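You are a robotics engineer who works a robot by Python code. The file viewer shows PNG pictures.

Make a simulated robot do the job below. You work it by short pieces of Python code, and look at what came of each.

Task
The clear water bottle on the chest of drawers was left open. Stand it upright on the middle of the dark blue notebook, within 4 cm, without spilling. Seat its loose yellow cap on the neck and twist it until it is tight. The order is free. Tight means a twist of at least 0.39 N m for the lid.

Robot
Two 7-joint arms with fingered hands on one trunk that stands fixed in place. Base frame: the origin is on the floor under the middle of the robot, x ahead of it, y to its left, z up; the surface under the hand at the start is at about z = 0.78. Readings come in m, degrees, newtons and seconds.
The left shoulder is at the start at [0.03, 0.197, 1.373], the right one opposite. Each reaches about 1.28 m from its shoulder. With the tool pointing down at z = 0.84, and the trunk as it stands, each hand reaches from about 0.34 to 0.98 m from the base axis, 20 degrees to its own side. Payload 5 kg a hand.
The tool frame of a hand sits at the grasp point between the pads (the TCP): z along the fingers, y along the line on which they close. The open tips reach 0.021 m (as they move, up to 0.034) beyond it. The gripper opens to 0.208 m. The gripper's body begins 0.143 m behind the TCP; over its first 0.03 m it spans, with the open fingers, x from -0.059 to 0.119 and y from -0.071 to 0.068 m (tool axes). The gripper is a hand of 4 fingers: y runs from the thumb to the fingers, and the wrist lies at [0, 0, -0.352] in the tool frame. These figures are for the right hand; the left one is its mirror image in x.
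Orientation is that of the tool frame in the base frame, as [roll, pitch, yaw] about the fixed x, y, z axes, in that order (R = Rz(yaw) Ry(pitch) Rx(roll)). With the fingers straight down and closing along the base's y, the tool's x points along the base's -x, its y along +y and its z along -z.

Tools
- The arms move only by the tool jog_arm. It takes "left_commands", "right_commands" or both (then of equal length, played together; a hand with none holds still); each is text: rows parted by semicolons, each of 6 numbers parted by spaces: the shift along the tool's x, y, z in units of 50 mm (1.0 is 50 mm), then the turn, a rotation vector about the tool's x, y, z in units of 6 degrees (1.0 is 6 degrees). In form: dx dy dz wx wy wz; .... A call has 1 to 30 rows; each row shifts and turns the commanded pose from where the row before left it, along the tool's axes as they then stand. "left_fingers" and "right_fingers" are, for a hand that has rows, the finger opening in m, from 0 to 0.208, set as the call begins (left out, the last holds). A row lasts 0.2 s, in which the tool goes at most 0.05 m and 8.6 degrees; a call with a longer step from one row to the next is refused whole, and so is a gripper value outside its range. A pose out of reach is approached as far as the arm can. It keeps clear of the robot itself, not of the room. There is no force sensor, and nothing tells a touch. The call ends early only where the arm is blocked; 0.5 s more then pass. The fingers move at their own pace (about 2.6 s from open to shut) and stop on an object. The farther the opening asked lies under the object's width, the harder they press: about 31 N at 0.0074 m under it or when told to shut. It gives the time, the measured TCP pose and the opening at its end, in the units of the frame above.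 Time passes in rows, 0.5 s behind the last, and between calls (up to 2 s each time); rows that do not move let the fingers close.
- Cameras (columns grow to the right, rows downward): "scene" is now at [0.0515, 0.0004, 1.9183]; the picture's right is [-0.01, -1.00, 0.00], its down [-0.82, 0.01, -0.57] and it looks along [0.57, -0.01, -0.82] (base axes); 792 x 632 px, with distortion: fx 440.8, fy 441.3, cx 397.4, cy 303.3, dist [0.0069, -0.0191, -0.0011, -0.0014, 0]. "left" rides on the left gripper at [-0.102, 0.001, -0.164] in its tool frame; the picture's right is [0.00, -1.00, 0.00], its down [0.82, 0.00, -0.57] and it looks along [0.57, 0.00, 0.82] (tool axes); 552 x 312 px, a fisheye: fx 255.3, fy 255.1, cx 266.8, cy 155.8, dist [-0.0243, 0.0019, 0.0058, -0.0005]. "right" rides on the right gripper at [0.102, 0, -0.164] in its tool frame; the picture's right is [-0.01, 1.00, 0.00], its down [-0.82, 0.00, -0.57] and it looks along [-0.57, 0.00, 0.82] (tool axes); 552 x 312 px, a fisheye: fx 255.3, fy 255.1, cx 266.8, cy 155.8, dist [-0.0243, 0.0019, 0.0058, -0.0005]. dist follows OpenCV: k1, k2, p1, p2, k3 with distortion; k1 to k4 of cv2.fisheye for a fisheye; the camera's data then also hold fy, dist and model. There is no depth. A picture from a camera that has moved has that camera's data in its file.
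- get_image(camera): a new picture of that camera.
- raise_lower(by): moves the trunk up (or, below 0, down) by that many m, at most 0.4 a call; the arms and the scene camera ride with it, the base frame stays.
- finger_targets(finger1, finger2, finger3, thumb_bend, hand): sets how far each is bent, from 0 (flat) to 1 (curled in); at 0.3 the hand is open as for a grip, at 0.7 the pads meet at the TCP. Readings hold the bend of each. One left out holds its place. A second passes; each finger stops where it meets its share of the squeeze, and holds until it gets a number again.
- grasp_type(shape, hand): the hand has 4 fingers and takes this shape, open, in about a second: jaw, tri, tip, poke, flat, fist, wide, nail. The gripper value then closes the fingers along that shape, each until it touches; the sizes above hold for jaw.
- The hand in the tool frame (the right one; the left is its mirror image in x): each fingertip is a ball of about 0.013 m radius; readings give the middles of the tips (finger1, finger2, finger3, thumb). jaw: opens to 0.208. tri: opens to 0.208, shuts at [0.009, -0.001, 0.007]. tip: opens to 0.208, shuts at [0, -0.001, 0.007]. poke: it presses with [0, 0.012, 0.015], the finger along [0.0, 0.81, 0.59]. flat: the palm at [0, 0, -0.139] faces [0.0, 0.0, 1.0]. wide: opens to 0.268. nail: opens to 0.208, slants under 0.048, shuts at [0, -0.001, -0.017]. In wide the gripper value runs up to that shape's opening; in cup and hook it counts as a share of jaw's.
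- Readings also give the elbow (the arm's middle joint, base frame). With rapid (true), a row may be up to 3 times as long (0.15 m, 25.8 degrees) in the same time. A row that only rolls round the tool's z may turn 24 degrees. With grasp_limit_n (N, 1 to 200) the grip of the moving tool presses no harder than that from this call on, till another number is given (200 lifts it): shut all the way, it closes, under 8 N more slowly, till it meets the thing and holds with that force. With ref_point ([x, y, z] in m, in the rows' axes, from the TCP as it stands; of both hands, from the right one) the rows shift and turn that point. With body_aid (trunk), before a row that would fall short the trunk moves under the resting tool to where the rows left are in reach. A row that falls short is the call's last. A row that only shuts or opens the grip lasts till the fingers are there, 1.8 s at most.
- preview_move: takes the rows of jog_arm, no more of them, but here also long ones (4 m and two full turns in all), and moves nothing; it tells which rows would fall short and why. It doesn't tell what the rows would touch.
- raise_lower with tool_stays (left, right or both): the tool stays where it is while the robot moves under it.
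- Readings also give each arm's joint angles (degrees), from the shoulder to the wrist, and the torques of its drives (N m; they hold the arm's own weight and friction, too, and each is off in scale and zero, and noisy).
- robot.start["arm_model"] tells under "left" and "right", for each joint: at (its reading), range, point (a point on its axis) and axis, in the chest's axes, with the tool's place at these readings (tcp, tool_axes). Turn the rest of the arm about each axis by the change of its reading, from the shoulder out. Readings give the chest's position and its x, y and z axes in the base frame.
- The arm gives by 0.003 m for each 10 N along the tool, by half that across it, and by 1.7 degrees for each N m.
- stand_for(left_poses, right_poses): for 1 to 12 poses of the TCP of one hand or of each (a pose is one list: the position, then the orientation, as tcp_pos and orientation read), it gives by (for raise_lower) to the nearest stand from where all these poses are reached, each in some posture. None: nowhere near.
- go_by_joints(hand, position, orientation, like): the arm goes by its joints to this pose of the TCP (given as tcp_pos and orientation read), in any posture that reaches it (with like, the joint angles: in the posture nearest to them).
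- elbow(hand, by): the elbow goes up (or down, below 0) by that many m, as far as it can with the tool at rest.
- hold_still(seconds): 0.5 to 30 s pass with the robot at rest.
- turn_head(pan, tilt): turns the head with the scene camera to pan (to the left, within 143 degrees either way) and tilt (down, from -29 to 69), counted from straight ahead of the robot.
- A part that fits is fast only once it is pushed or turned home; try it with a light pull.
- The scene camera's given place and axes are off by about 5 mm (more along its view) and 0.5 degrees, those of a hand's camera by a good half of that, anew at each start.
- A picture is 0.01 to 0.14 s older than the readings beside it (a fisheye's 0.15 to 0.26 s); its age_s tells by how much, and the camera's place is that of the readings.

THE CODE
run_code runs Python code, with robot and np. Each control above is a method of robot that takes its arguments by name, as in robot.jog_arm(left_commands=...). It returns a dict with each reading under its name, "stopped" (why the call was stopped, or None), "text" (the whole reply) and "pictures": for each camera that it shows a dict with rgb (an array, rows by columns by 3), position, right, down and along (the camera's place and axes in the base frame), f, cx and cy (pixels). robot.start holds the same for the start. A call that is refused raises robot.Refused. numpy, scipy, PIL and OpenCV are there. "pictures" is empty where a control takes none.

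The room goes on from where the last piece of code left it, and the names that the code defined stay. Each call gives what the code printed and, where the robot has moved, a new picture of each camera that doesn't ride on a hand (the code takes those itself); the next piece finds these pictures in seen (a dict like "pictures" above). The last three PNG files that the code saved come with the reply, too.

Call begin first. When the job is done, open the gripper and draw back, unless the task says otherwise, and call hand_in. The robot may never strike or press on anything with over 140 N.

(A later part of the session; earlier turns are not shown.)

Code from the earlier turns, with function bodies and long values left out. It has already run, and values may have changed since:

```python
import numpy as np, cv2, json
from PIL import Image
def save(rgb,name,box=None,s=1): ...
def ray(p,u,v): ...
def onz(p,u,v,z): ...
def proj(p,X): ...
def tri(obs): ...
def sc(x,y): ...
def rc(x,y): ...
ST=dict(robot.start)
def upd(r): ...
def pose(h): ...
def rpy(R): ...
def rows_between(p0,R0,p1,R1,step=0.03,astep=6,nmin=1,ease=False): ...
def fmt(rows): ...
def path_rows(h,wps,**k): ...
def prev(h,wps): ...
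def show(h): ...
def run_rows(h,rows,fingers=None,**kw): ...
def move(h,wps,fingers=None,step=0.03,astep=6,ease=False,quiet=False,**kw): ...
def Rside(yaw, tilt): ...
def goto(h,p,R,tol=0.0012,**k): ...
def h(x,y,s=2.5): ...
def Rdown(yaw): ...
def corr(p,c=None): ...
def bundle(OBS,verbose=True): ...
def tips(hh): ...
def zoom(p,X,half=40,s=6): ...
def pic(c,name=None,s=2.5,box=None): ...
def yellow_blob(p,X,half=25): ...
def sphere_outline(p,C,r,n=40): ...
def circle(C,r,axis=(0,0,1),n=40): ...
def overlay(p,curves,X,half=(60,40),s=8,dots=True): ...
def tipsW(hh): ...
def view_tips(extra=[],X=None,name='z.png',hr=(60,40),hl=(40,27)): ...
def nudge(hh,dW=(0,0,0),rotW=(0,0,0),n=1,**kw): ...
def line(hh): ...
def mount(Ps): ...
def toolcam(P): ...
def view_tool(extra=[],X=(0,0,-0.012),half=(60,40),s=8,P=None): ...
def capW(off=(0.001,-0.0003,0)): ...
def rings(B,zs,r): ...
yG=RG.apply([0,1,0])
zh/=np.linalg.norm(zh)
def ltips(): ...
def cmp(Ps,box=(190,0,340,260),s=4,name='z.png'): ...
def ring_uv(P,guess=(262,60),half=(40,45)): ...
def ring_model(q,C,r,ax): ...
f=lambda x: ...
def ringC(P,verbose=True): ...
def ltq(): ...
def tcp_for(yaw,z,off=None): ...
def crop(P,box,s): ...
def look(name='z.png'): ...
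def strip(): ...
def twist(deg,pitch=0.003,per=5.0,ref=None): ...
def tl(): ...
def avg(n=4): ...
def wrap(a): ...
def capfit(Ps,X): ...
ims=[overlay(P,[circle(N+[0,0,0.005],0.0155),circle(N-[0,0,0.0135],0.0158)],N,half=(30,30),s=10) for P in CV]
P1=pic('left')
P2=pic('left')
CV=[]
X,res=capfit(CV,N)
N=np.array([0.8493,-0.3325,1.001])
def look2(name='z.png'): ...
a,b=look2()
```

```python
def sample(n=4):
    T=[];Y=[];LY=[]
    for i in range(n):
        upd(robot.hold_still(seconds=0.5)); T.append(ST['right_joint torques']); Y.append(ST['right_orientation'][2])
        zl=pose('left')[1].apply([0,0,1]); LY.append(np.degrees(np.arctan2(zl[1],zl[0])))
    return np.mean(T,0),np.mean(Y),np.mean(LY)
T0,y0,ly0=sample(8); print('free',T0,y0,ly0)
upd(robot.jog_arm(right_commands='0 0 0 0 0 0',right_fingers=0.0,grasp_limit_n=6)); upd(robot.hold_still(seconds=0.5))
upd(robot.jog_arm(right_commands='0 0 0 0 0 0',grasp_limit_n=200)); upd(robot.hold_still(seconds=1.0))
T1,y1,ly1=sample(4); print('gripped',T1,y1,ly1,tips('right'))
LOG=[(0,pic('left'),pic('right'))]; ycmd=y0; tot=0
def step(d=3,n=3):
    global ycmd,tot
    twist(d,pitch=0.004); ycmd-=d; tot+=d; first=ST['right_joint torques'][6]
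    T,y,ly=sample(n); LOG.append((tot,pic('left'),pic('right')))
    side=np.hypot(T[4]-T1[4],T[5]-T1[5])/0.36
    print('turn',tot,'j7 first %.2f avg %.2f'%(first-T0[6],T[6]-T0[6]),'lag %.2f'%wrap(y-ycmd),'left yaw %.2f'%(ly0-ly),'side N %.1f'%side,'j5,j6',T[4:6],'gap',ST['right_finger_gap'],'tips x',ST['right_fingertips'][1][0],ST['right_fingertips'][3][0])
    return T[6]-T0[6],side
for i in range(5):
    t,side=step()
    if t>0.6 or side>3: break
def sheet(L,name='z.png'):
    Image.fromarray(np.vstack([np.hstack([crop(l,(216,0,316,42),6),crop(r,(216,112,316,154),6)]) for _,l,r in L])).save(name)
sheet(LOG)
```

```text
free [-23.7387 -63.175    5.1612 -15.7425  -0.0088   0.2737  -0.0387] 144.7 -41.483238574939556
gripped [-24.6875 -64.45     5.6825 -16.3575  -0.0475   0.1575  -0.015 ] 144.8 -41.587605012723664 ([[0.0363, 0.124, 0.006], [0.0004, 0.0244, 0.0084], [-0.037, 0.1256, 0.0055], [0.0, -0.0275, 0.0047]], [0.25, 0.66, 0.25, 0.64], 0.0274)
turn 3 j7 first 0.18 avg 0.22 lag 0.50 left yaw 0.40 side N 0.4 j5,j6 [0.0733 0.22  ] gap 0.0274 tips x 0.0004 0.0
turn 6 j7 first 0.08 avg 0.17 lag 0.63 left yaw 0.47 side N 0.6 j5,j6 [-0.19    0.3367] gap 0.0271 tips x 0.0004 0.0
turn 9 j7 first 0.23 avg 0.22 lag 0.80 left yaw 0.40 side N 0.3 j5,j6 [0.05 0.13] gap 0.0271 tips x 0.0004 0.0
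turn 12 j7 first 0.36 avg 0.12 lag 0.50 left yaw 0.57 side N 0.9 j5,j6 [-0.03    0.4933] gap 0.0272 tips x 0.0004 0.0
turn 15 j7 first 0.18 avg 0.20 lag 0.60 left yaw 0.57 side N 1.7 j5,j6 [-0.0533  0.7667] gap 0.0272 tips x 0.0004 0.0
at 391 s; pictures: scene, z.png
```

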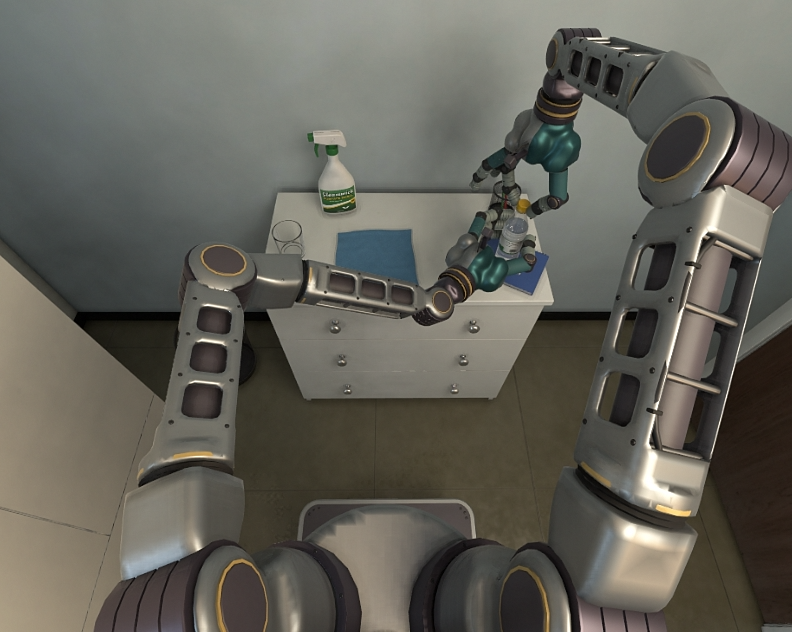

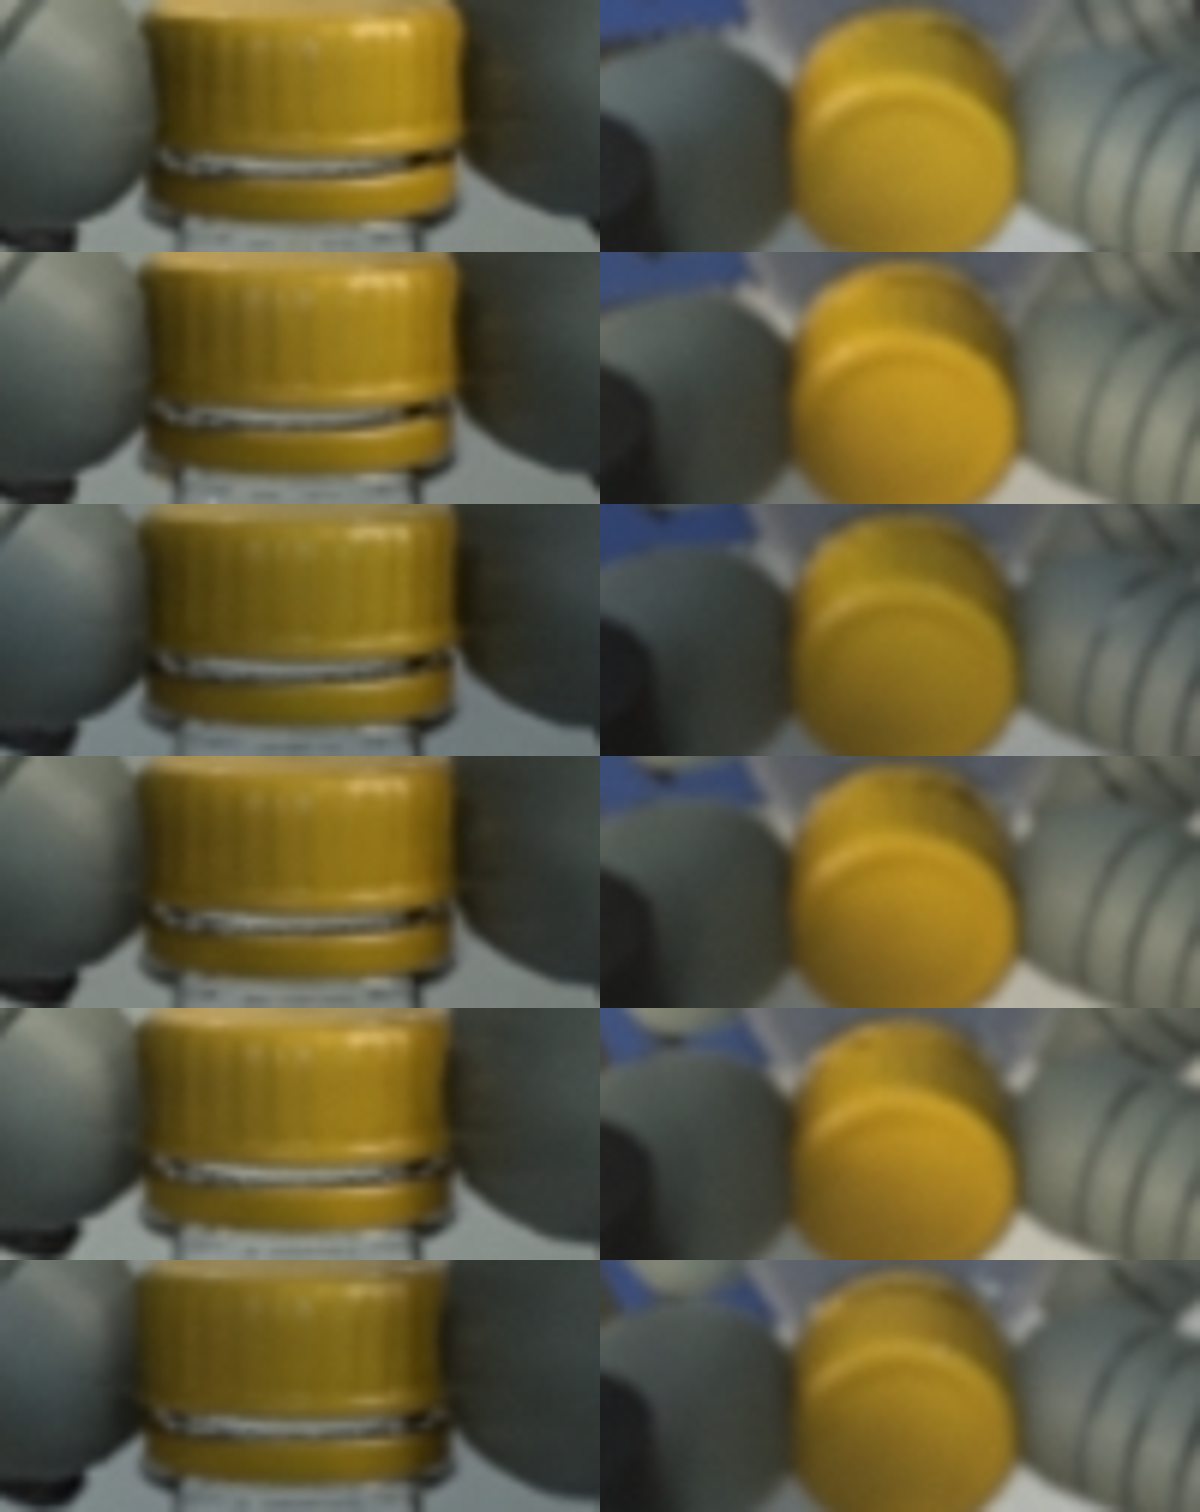

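```python
from scipy.ndimage import gaussian_filter1d, map_coordinates
def ribprof(P):
    a=P['rgb'].astype(float)
    u0,vb,w=ring_uv(P,guess=(264,20),half=(45,25))
    # centre from the ring below the cap
    row=a[vbi(P)-4:vbi(P)-1].mean(0); sat=((row[:,0]+row[:,1])/2-row[:,2])/((row[:,0]+row[:,1])/2+1)
    xs=np.arange(220,312); 
    s=np.interp(np.arange(220,311,0.1),xs,sat[220:312]); idx=np.where(s>0.4)[0]; uc=220+0.1*(idx[0]+idx[-1])/2
    th=np.radians(np.arange(-50,50.01,0.5)); D=0.148;r=0.0155
    us=uc+27.3*np.sin(th)*np.sqrt(1-(r/D)**2)/(1-r/D*np.cos(th))
    g=np.log(a[...,0]+a[...,1]+1)
    pr=np.mean([map_coordinates(g,[np.full_like(us,v),us],order=3) for v in range(10,21)],0)
    return np.degrees(th),pr-gaussian_filter1d(pr,12),uc
def vbi(P): return 33
PR=[ribprof(l) for _,l,r in LOG]
th=PR[0][0]
for (t,_,_),(th,pr,uc) in zip(LOG,PR):
    wv=np.hanning(len(th)); per=np.arange(5,20,0.1)
    A=[abs(np.sum(pr*wv*np.exp(-2j*np.pi*th/p_))) for p_ in per]
    print(t,'uc %.2f'%uc,'best period %.1f'%per[np.argmax(A)],'amp %.2f'%max(A), 'corr shift',end=' ')
    c=[np.sum(np.roll(pr,-k)*PR[0][1]*wv) for k in range(-36,37)]; print((np.argmax(c)-36)*0.5)
img=np.vstack([np.tile(np.clip(128+pr*2500,0,255)[None,:],(14,1)) for _,pr,_ in PR]).astype(np.uint8)
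Image.fromarray(img).resize((1005,img.shape[0]*5),Image.NEAREST).save('ribs.png')
cmp([LOG[0][1],LOG[2][1],LOG[-1][1]],box=(215,140,315,240),s=6,name='l.png')
```

```text
0 uc 266.10 best period 11.5 amp 1.12 corr shift -11.5
3 uc 265.55 best period 11.4 amp 1.23 corr shift 0.0
6 uc 265.70 best period 12.5 amp 0.93 corr shift -11.0
9 uc 265.50 best period 11.6 amp 1.03 corr shift 0.0
12 uc 265.15 best period 11.7 amp 0.96 corr shift 1.0
15 uc 265.10 best period 12.5 amp 0.75 corr shift -10.5
at 391 s; pictures: ribs.png, l.png
```

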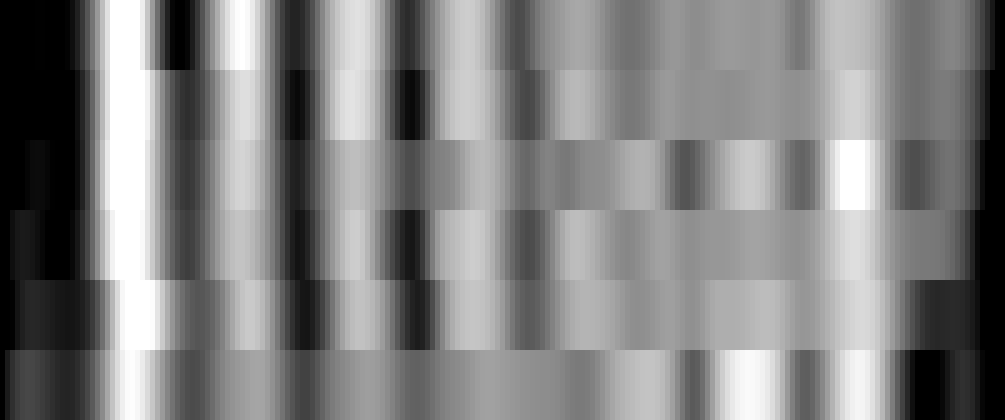

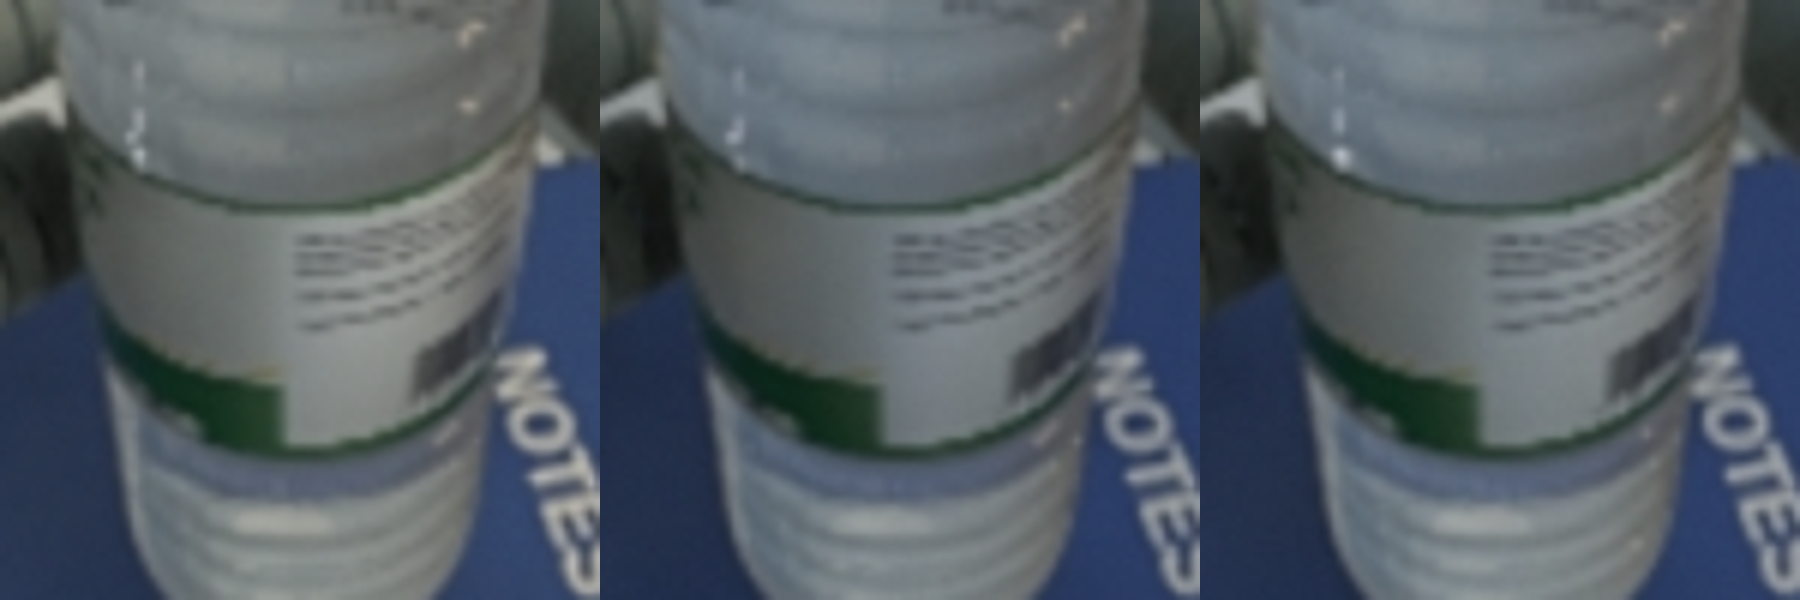

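```python
upd(robot.jog_arm(right_commands='0 0 0 0 0 0',right_fingers=0.046)); upd(robot.hold_still(seconds=0.8)); tl()
CAPREF=pic('left')
nudge('right',[0,0,0.08],n=5)
upd(robot.grasp_type(shape='tri',hand='right'))
upd(robot.jog_arm(right_commands='0 0 0 0 0 0',right_fingers=0.04,grasp_limit_n=10)); upd(robot.hold_still(seconds=0.8)); print(tips('right'))
capoff=np.array([0.016,0.0,0])
goto('right',tcp_for(140,1.085),Rdown(140))
goto('right',tcp_for(140,1.04),Rdown(140),step=0.015)
goto('right',tcp_for(140,1.009),Rdown(140),step=0.008)
upd(robot.hold_still(seconds=0.6)); tl()
def look3(name='z.png'):
    o=np.array(capoff)
    im,a=view_tool([circle(o+[0,0,0.0005],.0155),circle(o+[0,0,0.014],.0155),circle(o+[0,0,0.019],.0158)],X=(0.014,0,0.007),s=8,half=(60,45))
    b=pic('left')
    Image.fromarray(np.hstack([crop(b,(206,0,326,90),8),im])).save(name); return a,b
a,b=look3()
```

```text
R [0.8488, -0.3318, 1.0079] [-180.0, 0.0, 129.8] j7 -36.7 tq [-23.92, -62.78, 4.85, -14.79, -0.34, 0.16, -0.23] gap 0.0463 
   L [0.8537, -0.3345, 0.9004] [177.4, 83.0, 136.0] [-18.2, -42.85, 24.0, 3.94, -2.79, -2.22, 0.46]
([[0.0369, 0.0329, 0.0079], [0.0006, 0.032, 0.0083], [-0.0373, 0.1642, -0.0196], [-0.0004, -0.0344, 0.0052]], [0.62, 0.62, 0.0, 0.62], 0.0402)
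right [0.8616, -0.3431, 1.0872] [-179.8, 0.3, 139.7] gap 0.0405 q [5.8, 47.6, 4.8, 50.6, -24.3, 81.3, -48.7] tq [-23.96, -62.2, 3.71, -16.39, -0.05, 0.48, -0.15] elbow [0.4072, -0.3274, 1.4691] chest [0.0055, -0.0008, 1.2058]
right [0.8609, -0.342, 1.0402] [180.0, -0.1, 139.7] gap 0.0405 q [7.0, 48.7, 4.7, 54.1, -24.1, 76.9, -48.2] tq [-23.65, -64.42, 6.01, -16.17, -0.06, 0.32, -0.17] elbow [0.4141, -0.3345, 1.4608] chest [0.0054, -0.0011, 1.2058]
right [0.8625, -0.3432, 1.0107] [-179.8, 0.2, 140.3] gap 0.0405 q [7.5, 49.5, 4.3, 56.2, -24.5, 73.7, -48.2] tq [-24.16, -62.73, 5.26, -16.17, -0.15, 0.23, 0.09] elbow [0.4211, -0.3389, 1.453] chest [0.0053, -0.0009, 1.2058]
R [0.8625, -0.3431, 1.0103] [-179.8, 0.1, 140.3] j7 -48.2 tq [-23.32, -63.22, 5.38, -14.38, -0.1, 0.65, -0.18] gap 0.0405 
   L [0.8537, -0.3333, 0.9014] [177.6, 83.0, 136.1] [-17.85, -42.08, 25.14, 3.21, -2.81, -2.07, 0.43]
at 407 s; pictures: scene, z.png
```

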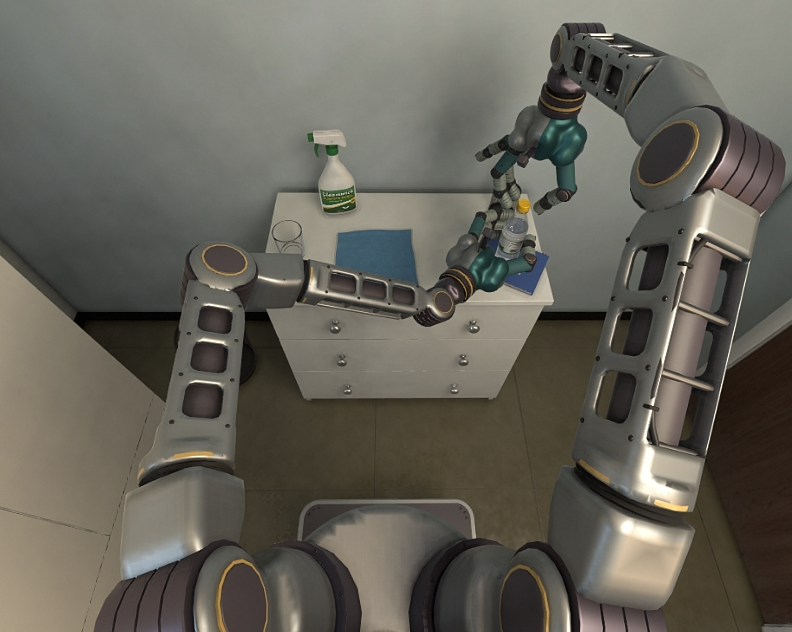

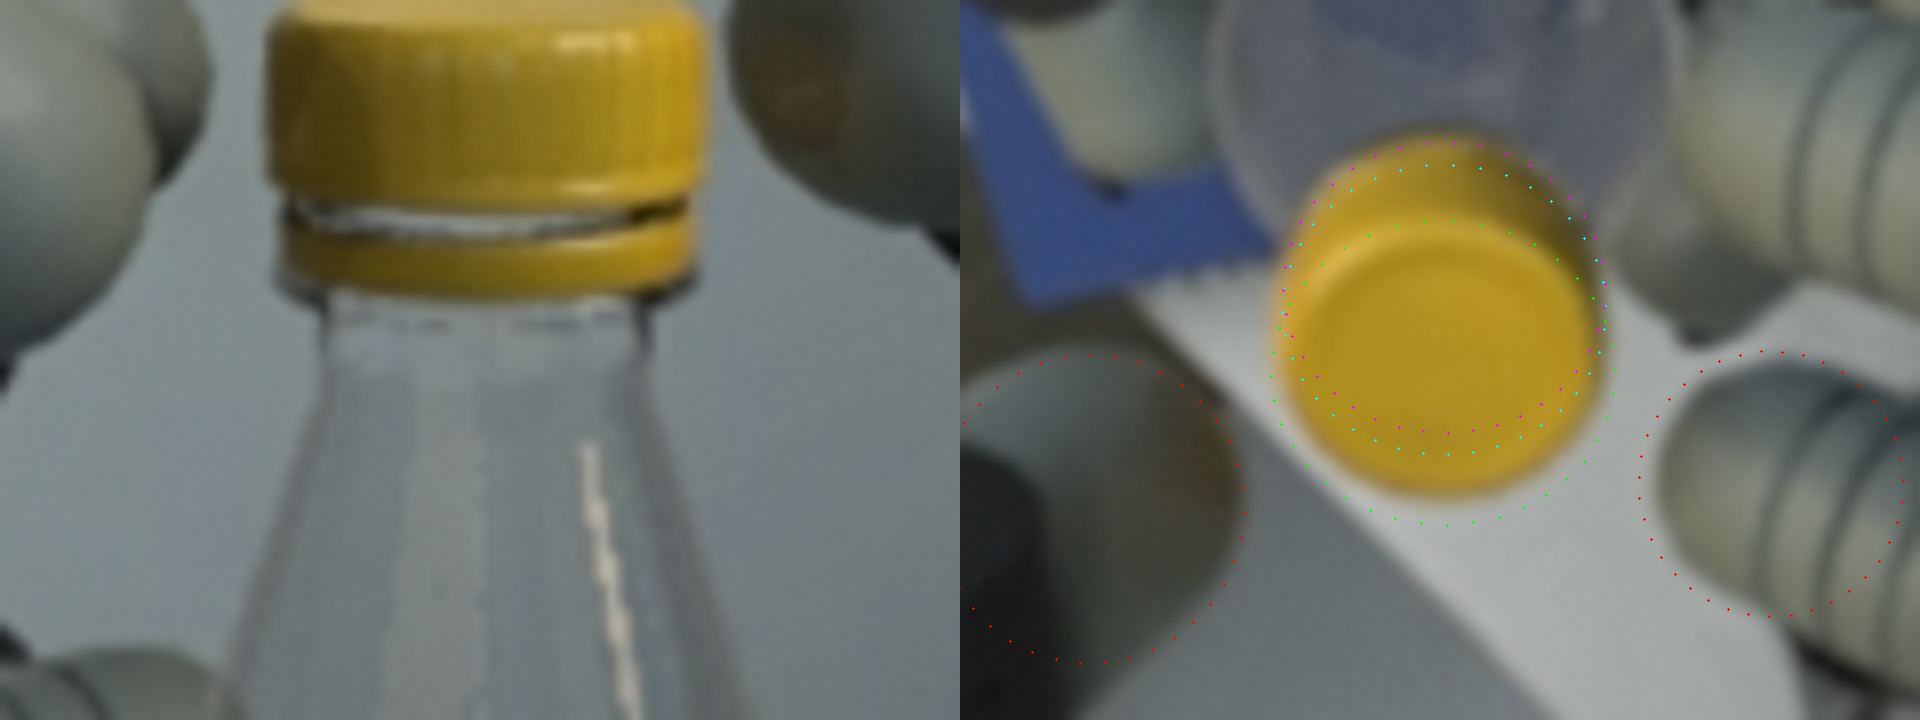

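```python
xv=pose('right')[1].apply([1,0,0])
nudge('right',0.0012*xv+[0,0,-0.0012])
T0,y0,ly0=sample(6); print('free',T0,y0,ly0)
upd(robot.jog_arm(right_commands='0 0 0 0 0 0',right_fingers=0.0,grasp_limit_n=7)); upd(robot.hold_still(seconds=1.0)); tl(); print(tips('right'))
upd(robot.jog_arm(right_commands='0 0 0 0 0 0',grasp_limit_n=200)); upd(robot.hold_still(seconds=1.0))
T1,y1,ly1=sample(3); print('gripped',T1,y1,ly1,tips('right')); tl()
a,b=look3()
```

```text
free [-24.1467 -63.8833   5.0383 -15.9017  -0.025    0.3817  -0.02  ] 140.29999999999998 -41.681997731905646
R [0.86, -0.3407, 1.0087] [-179.8, 0.1, 140.3] j7 -48.1 tq [-25.61, -64.3, 5.96, -14.84, 0.1, 0.34, -0.18] gap 0.0152 
   L [0.8536, -0.3332, 0.9014] [177.6, 83.1, 136.1] [-17.84, -43.25, 25.38, 3.15, -2.65, -2.16, 0.61]
([[0.0369, 0.0164, 0.0081], [0.0001, 0.0213, 0.0094], [-0.0369, 0.1374, 0.0002], [-0.0006, -0.0248, 0.0061]], [0.69, 0.67, 0.17, 0.66], 0.0152)
gripped [-24.09   -65.4167   5.8467 -16.1833  -0.2133   0.79    -0.1767] 140.2 -41.45142696792433 ([[0.0369, 0.015, 0.0071], [-0.0003, 0.0184, 0.008], [-0.0371, 0.1249, 0.006], [0.0004, -0.0223, 0.0051]], [0.7, 0.68, 0.25, 0.67], 0.0146)
R [0.8612, -0.343, 1.0091] [179.9, 0.1, 140.2] j7 -48.1 tq [-24.42, -64.66, 5.83, -15.35, -0.09, 0.75, -0.3] gap 0.0146 
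   L [0.8538, -0.3329, 0.9015] [177.8, 83.2, 136.4] [-18.33, -42.28, 24.32, 3.39, -2.78, -2.16, 0.57]
at 417 s; pictures: scene, z.png
```

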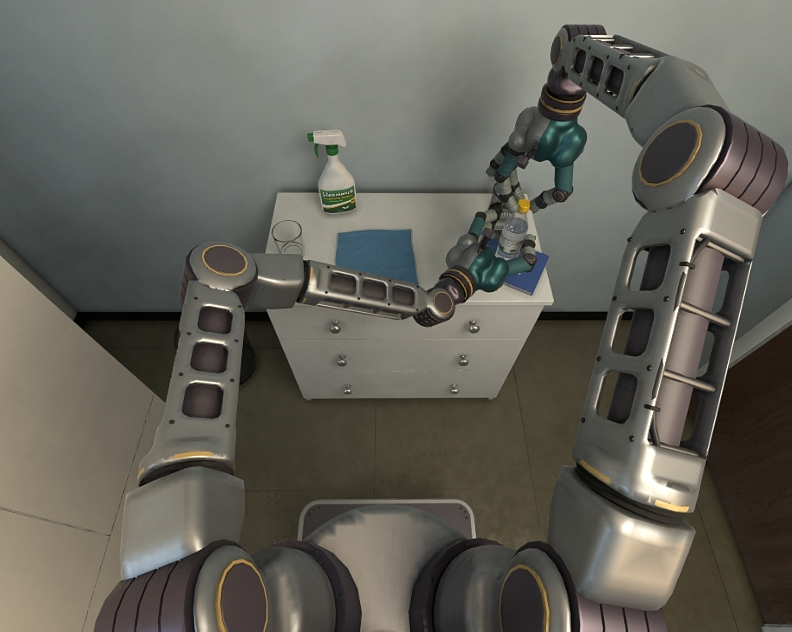

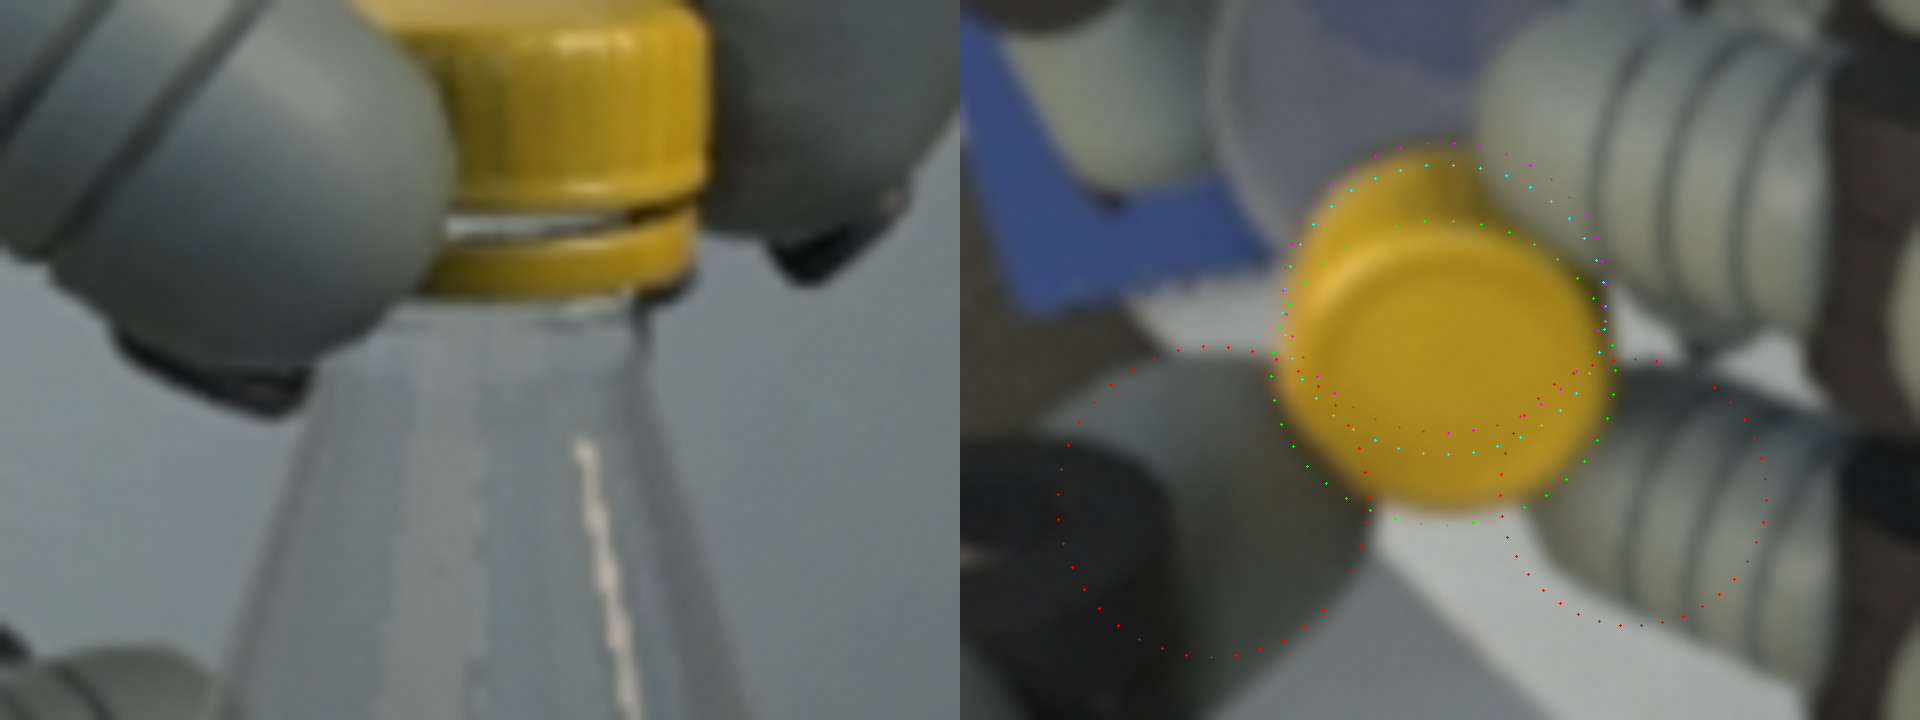

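```python
LOG=[(0,b,a)]; ycmd=y0; tot=0; T1=T0.copy()
for i in range(7):
    t,side=step(2,3); print('      ',ST['right_fingertips'][0],ST['right_fingertips'][1],ST['right_fingertips'][3])
    if t>0.58 or side>6: break
sheet(LOG)
```

```text
turn 2 j7 first -0.08 avg -0.22 lag -0.20 left yaw 0.00 side N 0.8 j5,j6 [-0.2033  0.6067] gap 0.0141 tips x -0.0003 0.0005
       [0.0368, 0.0154, 0.0085] [-0.0003, 0.0184, 0.008] [0.0005, -0.022, 0.0047]
turn 4 j7 first 0.11 avg 0.14 lag -0.10 left yaw 0.04 side N 0.6 j5,j6 [-0.0733  0.5867] gap 0.0141 tips x -0.0003 0.0005
       [0.0368, 0.0154, 0.0085] [-0.0003, 0.0184, 0.008] [0.0005, -0.022, 0.0047]
turn 6 j7 first -0.07 avg 0.13 lag 0.13 left yaw 0.14 side N 0.9 j5,j6 [0.0133 0.71  ] gap 0.0141 tips x -0.0003 0.0005
       [0.0368, 0.0154, 0.0085] [-0.0003, 0.0184, 0.008] [0.0005, -0.022, 0.0047]
turn 8 j7 first 0.17 avg 0.11 lag 0.10 left yaw 0.18 side N 2.7 j5,j6 [0.1367 1.3333] gap 0.0143 tips x -0.0003 0.0005
       [0.0369, 0.0147, 0.0077] [-0.0003, 0.0184, 0.008] [0.0005, -0.022, 0.0047]
turn 10 j7 first -0.06 avg 0.16 lag 0.20 left yaw 0.35 side N 2.0 j5,j6 [0.3367 1.02  ] gap 0.0142 tips x -0.0003 0.0005
       [0.0369, 0.0147, 0.0077] [-0.0003, 0.0184, 0.008] [0.0005, -0.022, 0.0047]
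turn 12 j7 first -0.03 avg 0.18 lag 0.40 left yaw 0.55 side N 1.1 j5,j6 [0.2933 0.6033] gap 0.0142 tips x -0.0003 0.0005
       [0.0369, 0.0147, 0.0077] [-0.0003, 0.0184, 0.008] [0.0005, -0.022, 0.0047]
turn 14 j7 first 0.18 avg 0.21 lag 0.40 left yaw 0.48 side N 2.1 j5,j6 [0.35   1.0367] gap 0.014 tips x -0.0001 0.0005
       [0.0369, 0.0147, 0.0077] [-0.0001, 0.0174, 0.0082] [0.0005, -0.022, 0.0047]
at 432 s; pictures: scene
```

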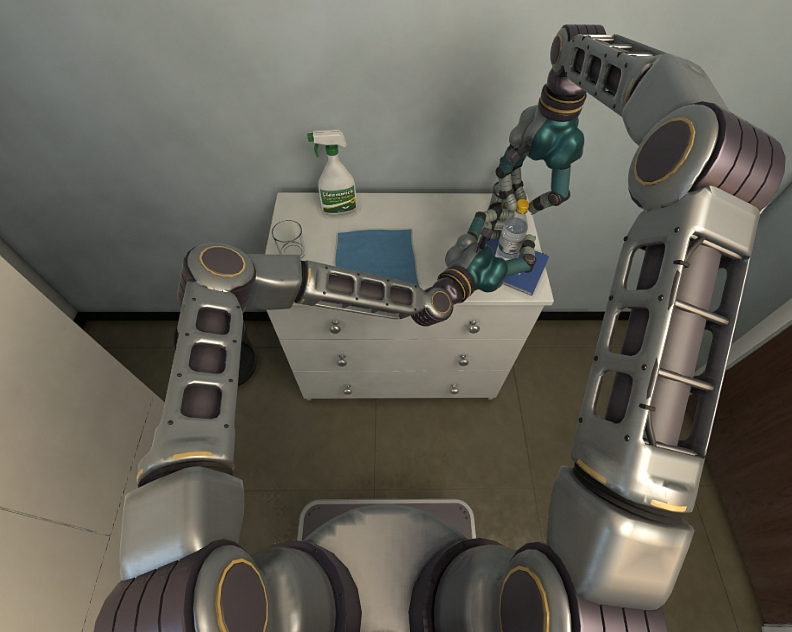

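```python
def ribimg(Ps,name='ribs.png'):
    rows=[]
    for P in Ps:
        g=np.log(P['rgb'][...,:2].astype(float).sum(2)+1)
        us=np.arange(236,298,0.1)
        pr=np.mean([map_coordinates(g,[np.full_like(us,v),us],order=3) for v in range(10,21)],0)
        pr=pr-gaussian_filter1d(pr,22)
        rows.append(np.tile(np.clip(128+pr*3000,0,255)[None,:],(30,1)))
    Image.fromarray(np.vstack(rows).astype(np.uint8)).resize((1240,len(rows)*60),Image.NEAREST).save(name)
ribimg([CAPREF]+[l for _,l,r in LOG])
sheet(LOG[::2]+[LOG[-1]])
```

```text
at 432 s; pictures: ribs.png, z.png
```

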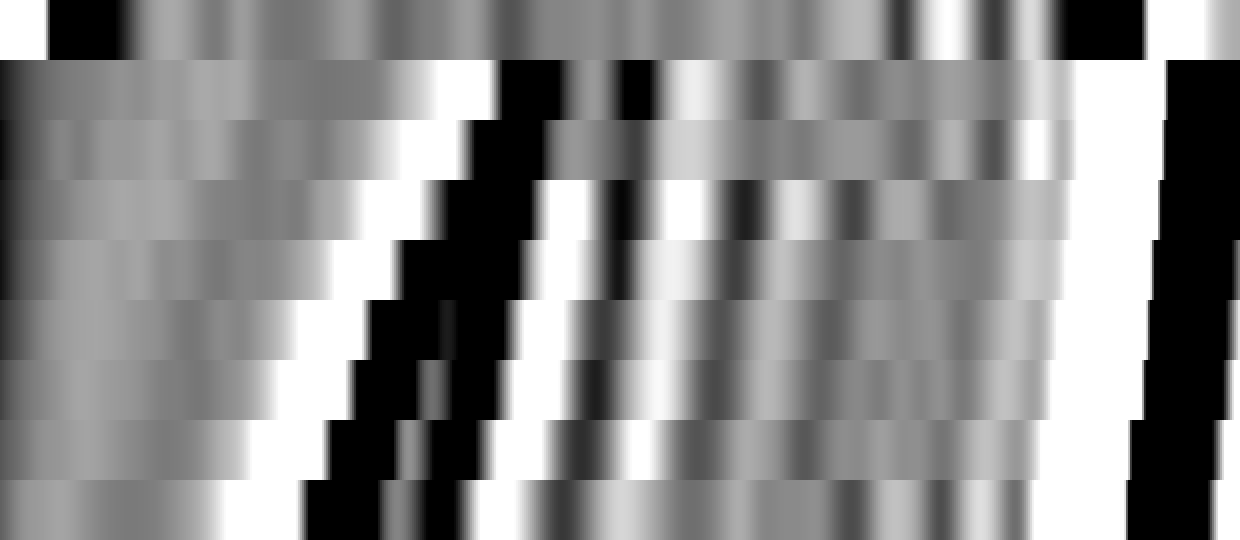

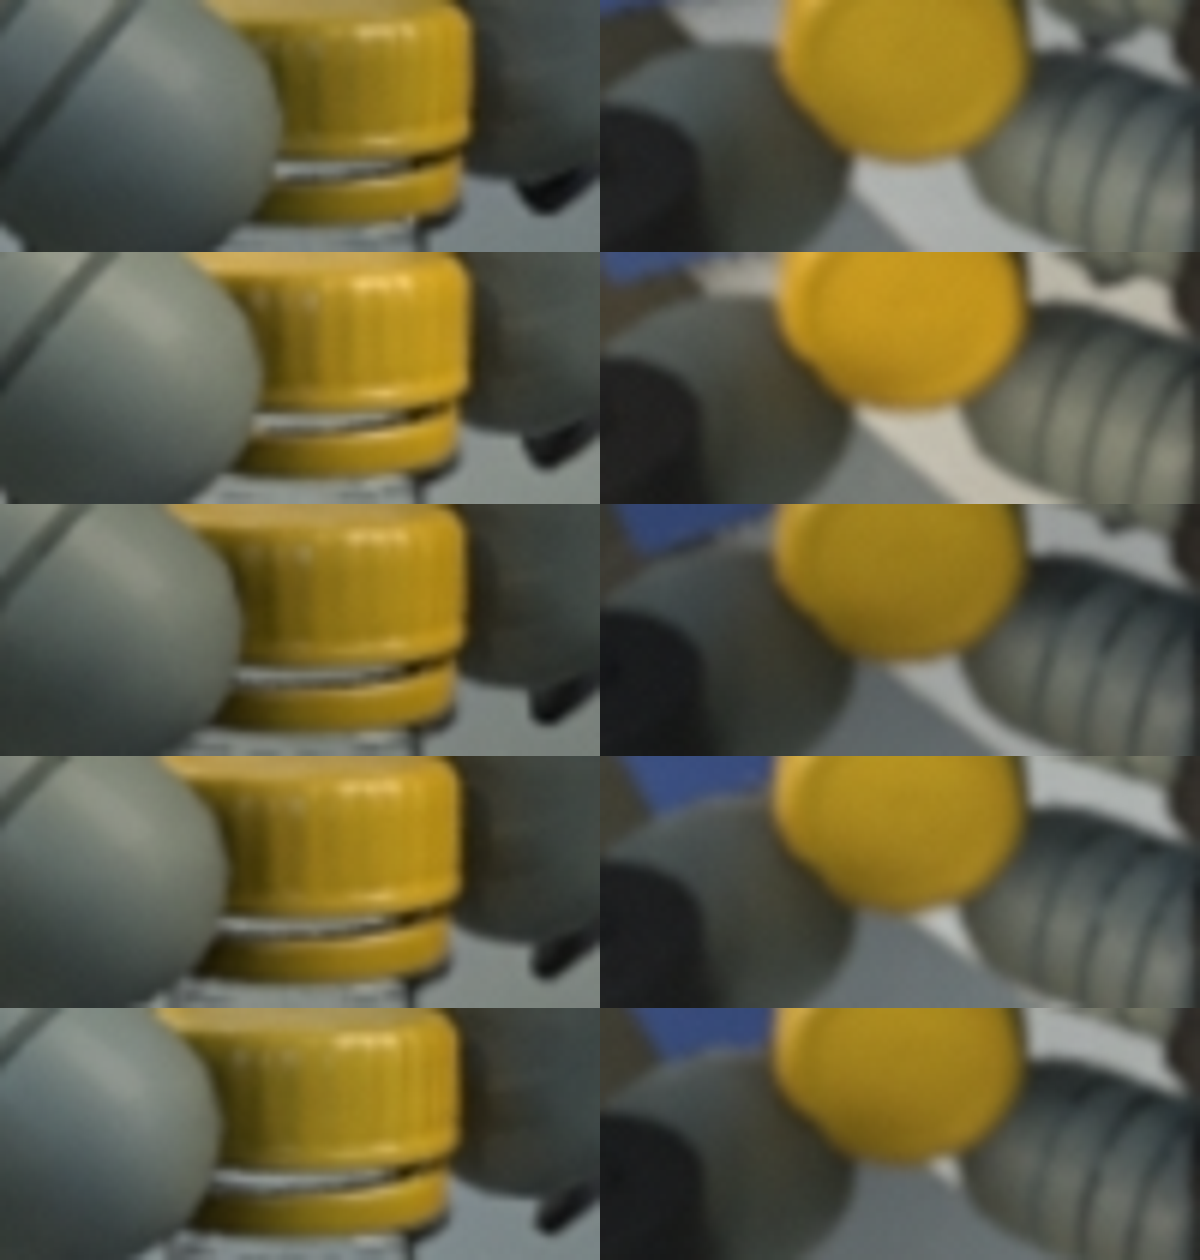

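```python
n0=len(LOG)-1
for i in range(6):
    t,side=step(3,4); print('      ',ST['right_fingertips'][0],ST['right_fingertips'][1],ST['right_fingertips'][3],'j2',ST['right_joint torques'][1])
    if t>0.58 or side>6: break
ribimg([l for _,l,r in LOG[n0:]])
sheet(LOG[n0::2])
```

```text
turn 17 j7 first 0.34 avg 0.28 lag 0.80 left yaw 0.59 side N 1.9 j5,j6 [0.4475 0.8775] gap 0.0139 tips x -0.0001 0.0005
       [0.0369, 0.0147, 0.0077] [-0.0001, 0.0174, 0.0082] [0.0005, -0.022, 0.0047] j2 -65.02
turn 20 j7 first 0.22 avg 0.33 lag 0.60 left yaw 0.81 side N 2.9 j5,j6 [0.485  1.3075] gap 0.0139 tips x -0.0001 0.0005
       [0.0369, 0.0147, 0.0077] [-0.0001, 0.0174, 0.0082] [0.0005, -0.022, 0.0047] j2 -63.38
turn 23 j7 first 0.16 avg 0.36 lag 0.60 left yaw 0.69 side N 2.1 j5,j6 [0.4125 1.0125] gap 0.0139 tips x -0.0001 0.0005
       [0.0365, 0.0128, 0.0079] [-0.0001, 0.0174, 0.0082] [0.0005, -0.022, 0.0047] j2 -63.62
turn 26 j7 first 0.48 avg 0.38 lag 0.70 left yaw 0.71 side N 2.1 j5,j6 [0.1075 1.125 ] gap 0.0139 tips x -0.0001 0.0005
       [0.037, 0.0132, 0.0075] [-0.0001, 0.0174, 0.0082] [0.0005, -0.022, 0.0047] j2 -64.36
turn 29 j7 first 0.42 avg 0.30 lag 0.90 left yaw 0.68 side N 2.3 j5,j6 [0.315 1.125] gap 0.0139 tips x 0.0001 0.0005
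       [0.037, 0.0132, 0.0075] [0.0001, 0.0189, 0.0074] [0.0005, -0.022, 0.0047] j2 -63.69
turn 32 j7 first 0.42 avg 0.12 lag 0.15 left yaw 0.13 side N 2.2 j5,j6 [-0.5475 -0.205 ] gap 0.0139 tips x -0.0006 0.0005
       [0.0366, 0.0141, 0.0082] [-0.0006, 0.018, 0.0077] [0.0005, -0.022, 0.0047] j2 -65.83
at 447 s; pictures: scene, ribs.png, z.png
```

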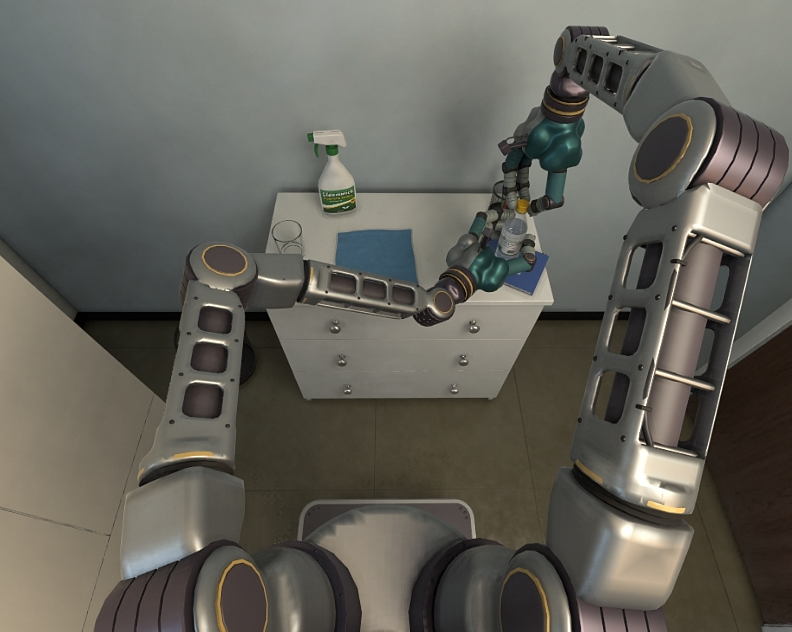

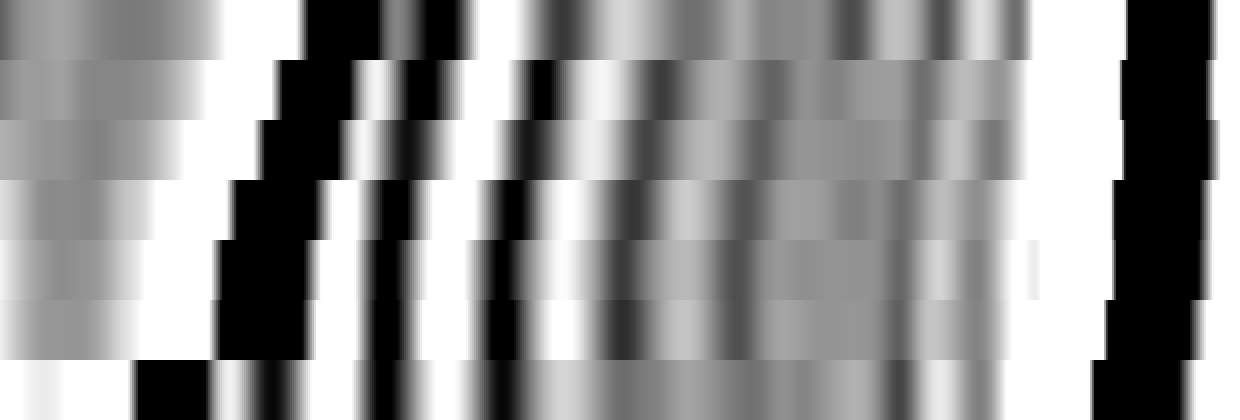

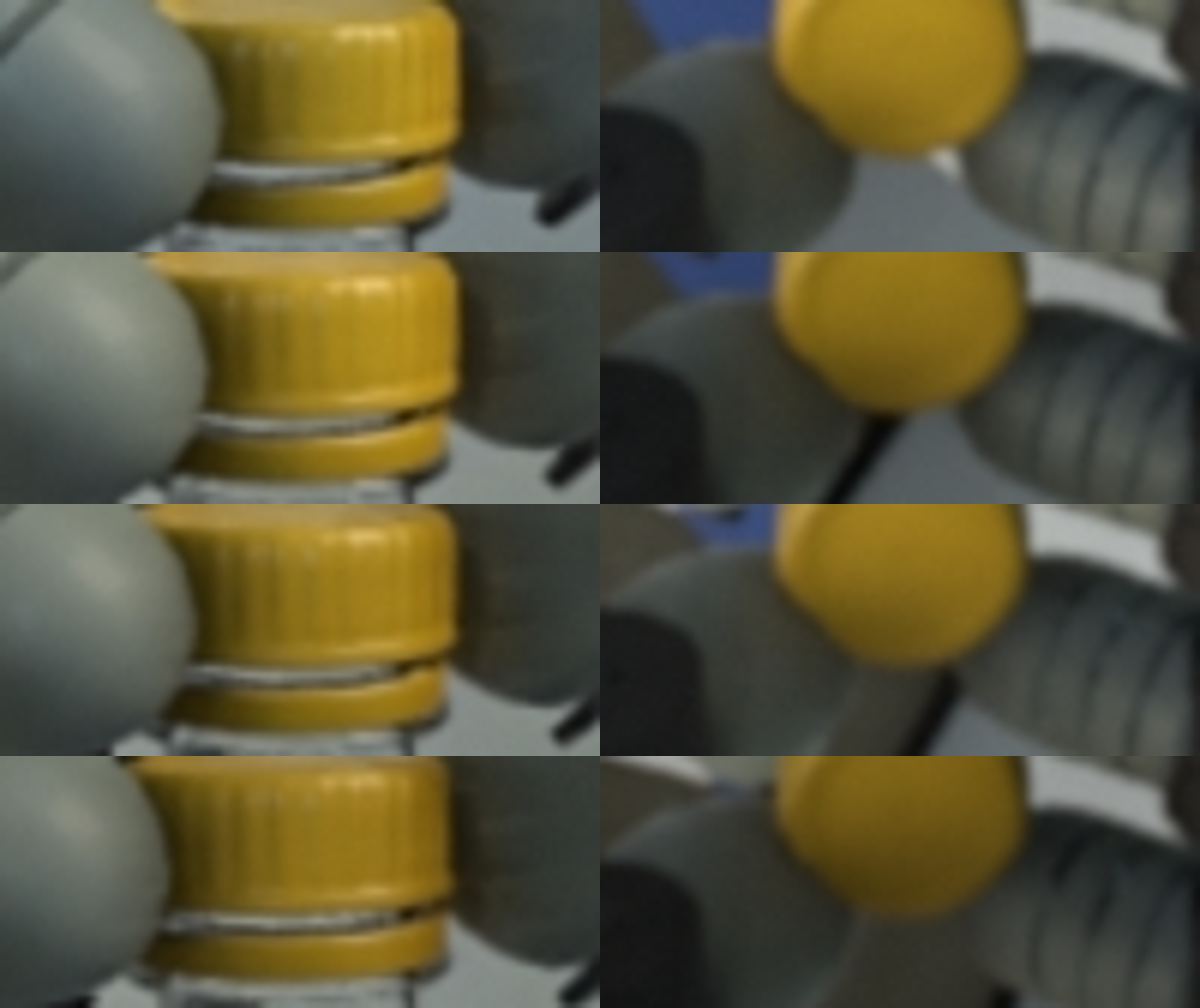

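```python
upd(robot.finger_targets(finger1=0.75,finger2=0.74,thumb_bend=0.74,hand='right')); print(tips('right'))
T,y,ly=sample(3); print(T-T0,wrap(y-ycmd),ly0-ly,tips('right'))
LOG.append((tot,pic('left'),pic('right'))); n0=len(LOG)-1
for i in range(6):
    t,side=step(2.5,3); print('      ',ST['right_fingertips'][0],ST['right_fingertips'][1],ST['right_fingertips'][3],'j2',ST['right_joint torques'][1])
    if t>0.58 or side>6: break
ribimg([l for _,l,r in LOG[n0-1:]])
def sheet(L,name='z.png'):
    Image.fromarray(np.vstack([np.hstack([crop(l,(206,0,326,60),5),crop(r,(206,85,326,145),5)]) for _,l,r in L])).save(name)
sheet(LOG[n0::2])
```

```text
([[0.0366, 0.0141, 0.0082], [0.0005, 0.0198, 0.0078], [-0.0368, 0.1241, 0.0066], [0.0003, -0.0219, 0.0071]], [0.7, 0.68, 0.26, 0.68], 0.0362)
[ 1.8133  0.71   -2.395  -1.2283 -0.2483 -1.2883  0.0667] 0.10000000000002274 0.03277796476345429 ([[0.0366, 0.0141, 0.0082], [0.0005, 0.0198, 0.0078], [-0.0368, 0.1241, 0.0066], [0.0003, -0.0219, 0.0071]], [0.7, 0.68, 0.26, 0.68], 0.0362)
turn 34.5 j7 first 0.02 avg 0.08 lag -0.10 left yaw 0.10 side N 3.4 j5,j6 [-0.3733 -0.79  ] gap 0.0363 tips x 0.0005 0.0003
       [0.0366, 0.0141, 0.0082] [0.0005, 0.0198, 0.0078] [0.0003, -0.0219, 0.0071] j2 -63.64
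turn 37.0 j7 first 0.13 avg 0.15 lag 0.30 left yaw -0.04 side N 3.8 j5,j6 [-0.5867 -0.8733] gap 0.0362 tips x 0.0005 0.0004
       [0.0366, 0.0141, 0.0082] [0.0005, 0.0198, 0.0078] [0.0004, -0.0207, 0.0056] j2 -63.62
turn 39.5 j7 first 0.24 avg 0.25 lag 0.30 left yaw 0.19 side N 3.7 j5,j6 [-0.6467 -0.7767] gap 0.036 tips x 0.0005 0.0004
       [0.0366, 0.0141, 0.0082] [0.0005, 0.0198, 0.0078] [0.0004, -0.0207, 0.0056] j2 -63.29
turn 42.0 j7 first 0.48 avg 0.19 lag 0.50 left yaw 0.39 side N 4.2 j5,j6 [-0.6567 -0.9867] gap 0.0359 tips x 0.0005 -0.0006
       [0.0371, 0.013, 0.0082] [0.0005, 0.0198, 0.0078] [-0.0006, -0.0219, 0.0068] j2 -62.86
turn 44.5 j7 first 0.22 avg 0.23 lag 0.90 left yaw 0.69 side N 6.0 j5,j6 [-0.8767 -1.5967] gap 0.0356 tips x 0.0005 -0.0006
       [0.0371, 0.013, 0.0082] [0.0005, 0.0198, 0.0078] [-0.0006, -0.0219, 0.0068] j2 -61.66
turn 47.0 j7 first 0.30 avg 0.25 lag 0.80 left yaw 0.48 side N 5.9 j5,j6 [-1.04   -1.5033] gap 0.0355 tips x 0.0005 -0.0006
       [0.0371, 0.013, 0.0082] [0.0005, 0.0198, 0.0078] [-0.0006, -0.0219, 0.0068] j2 -62.83
at 462 s; pictures: scene, ribs.png, z.png
```

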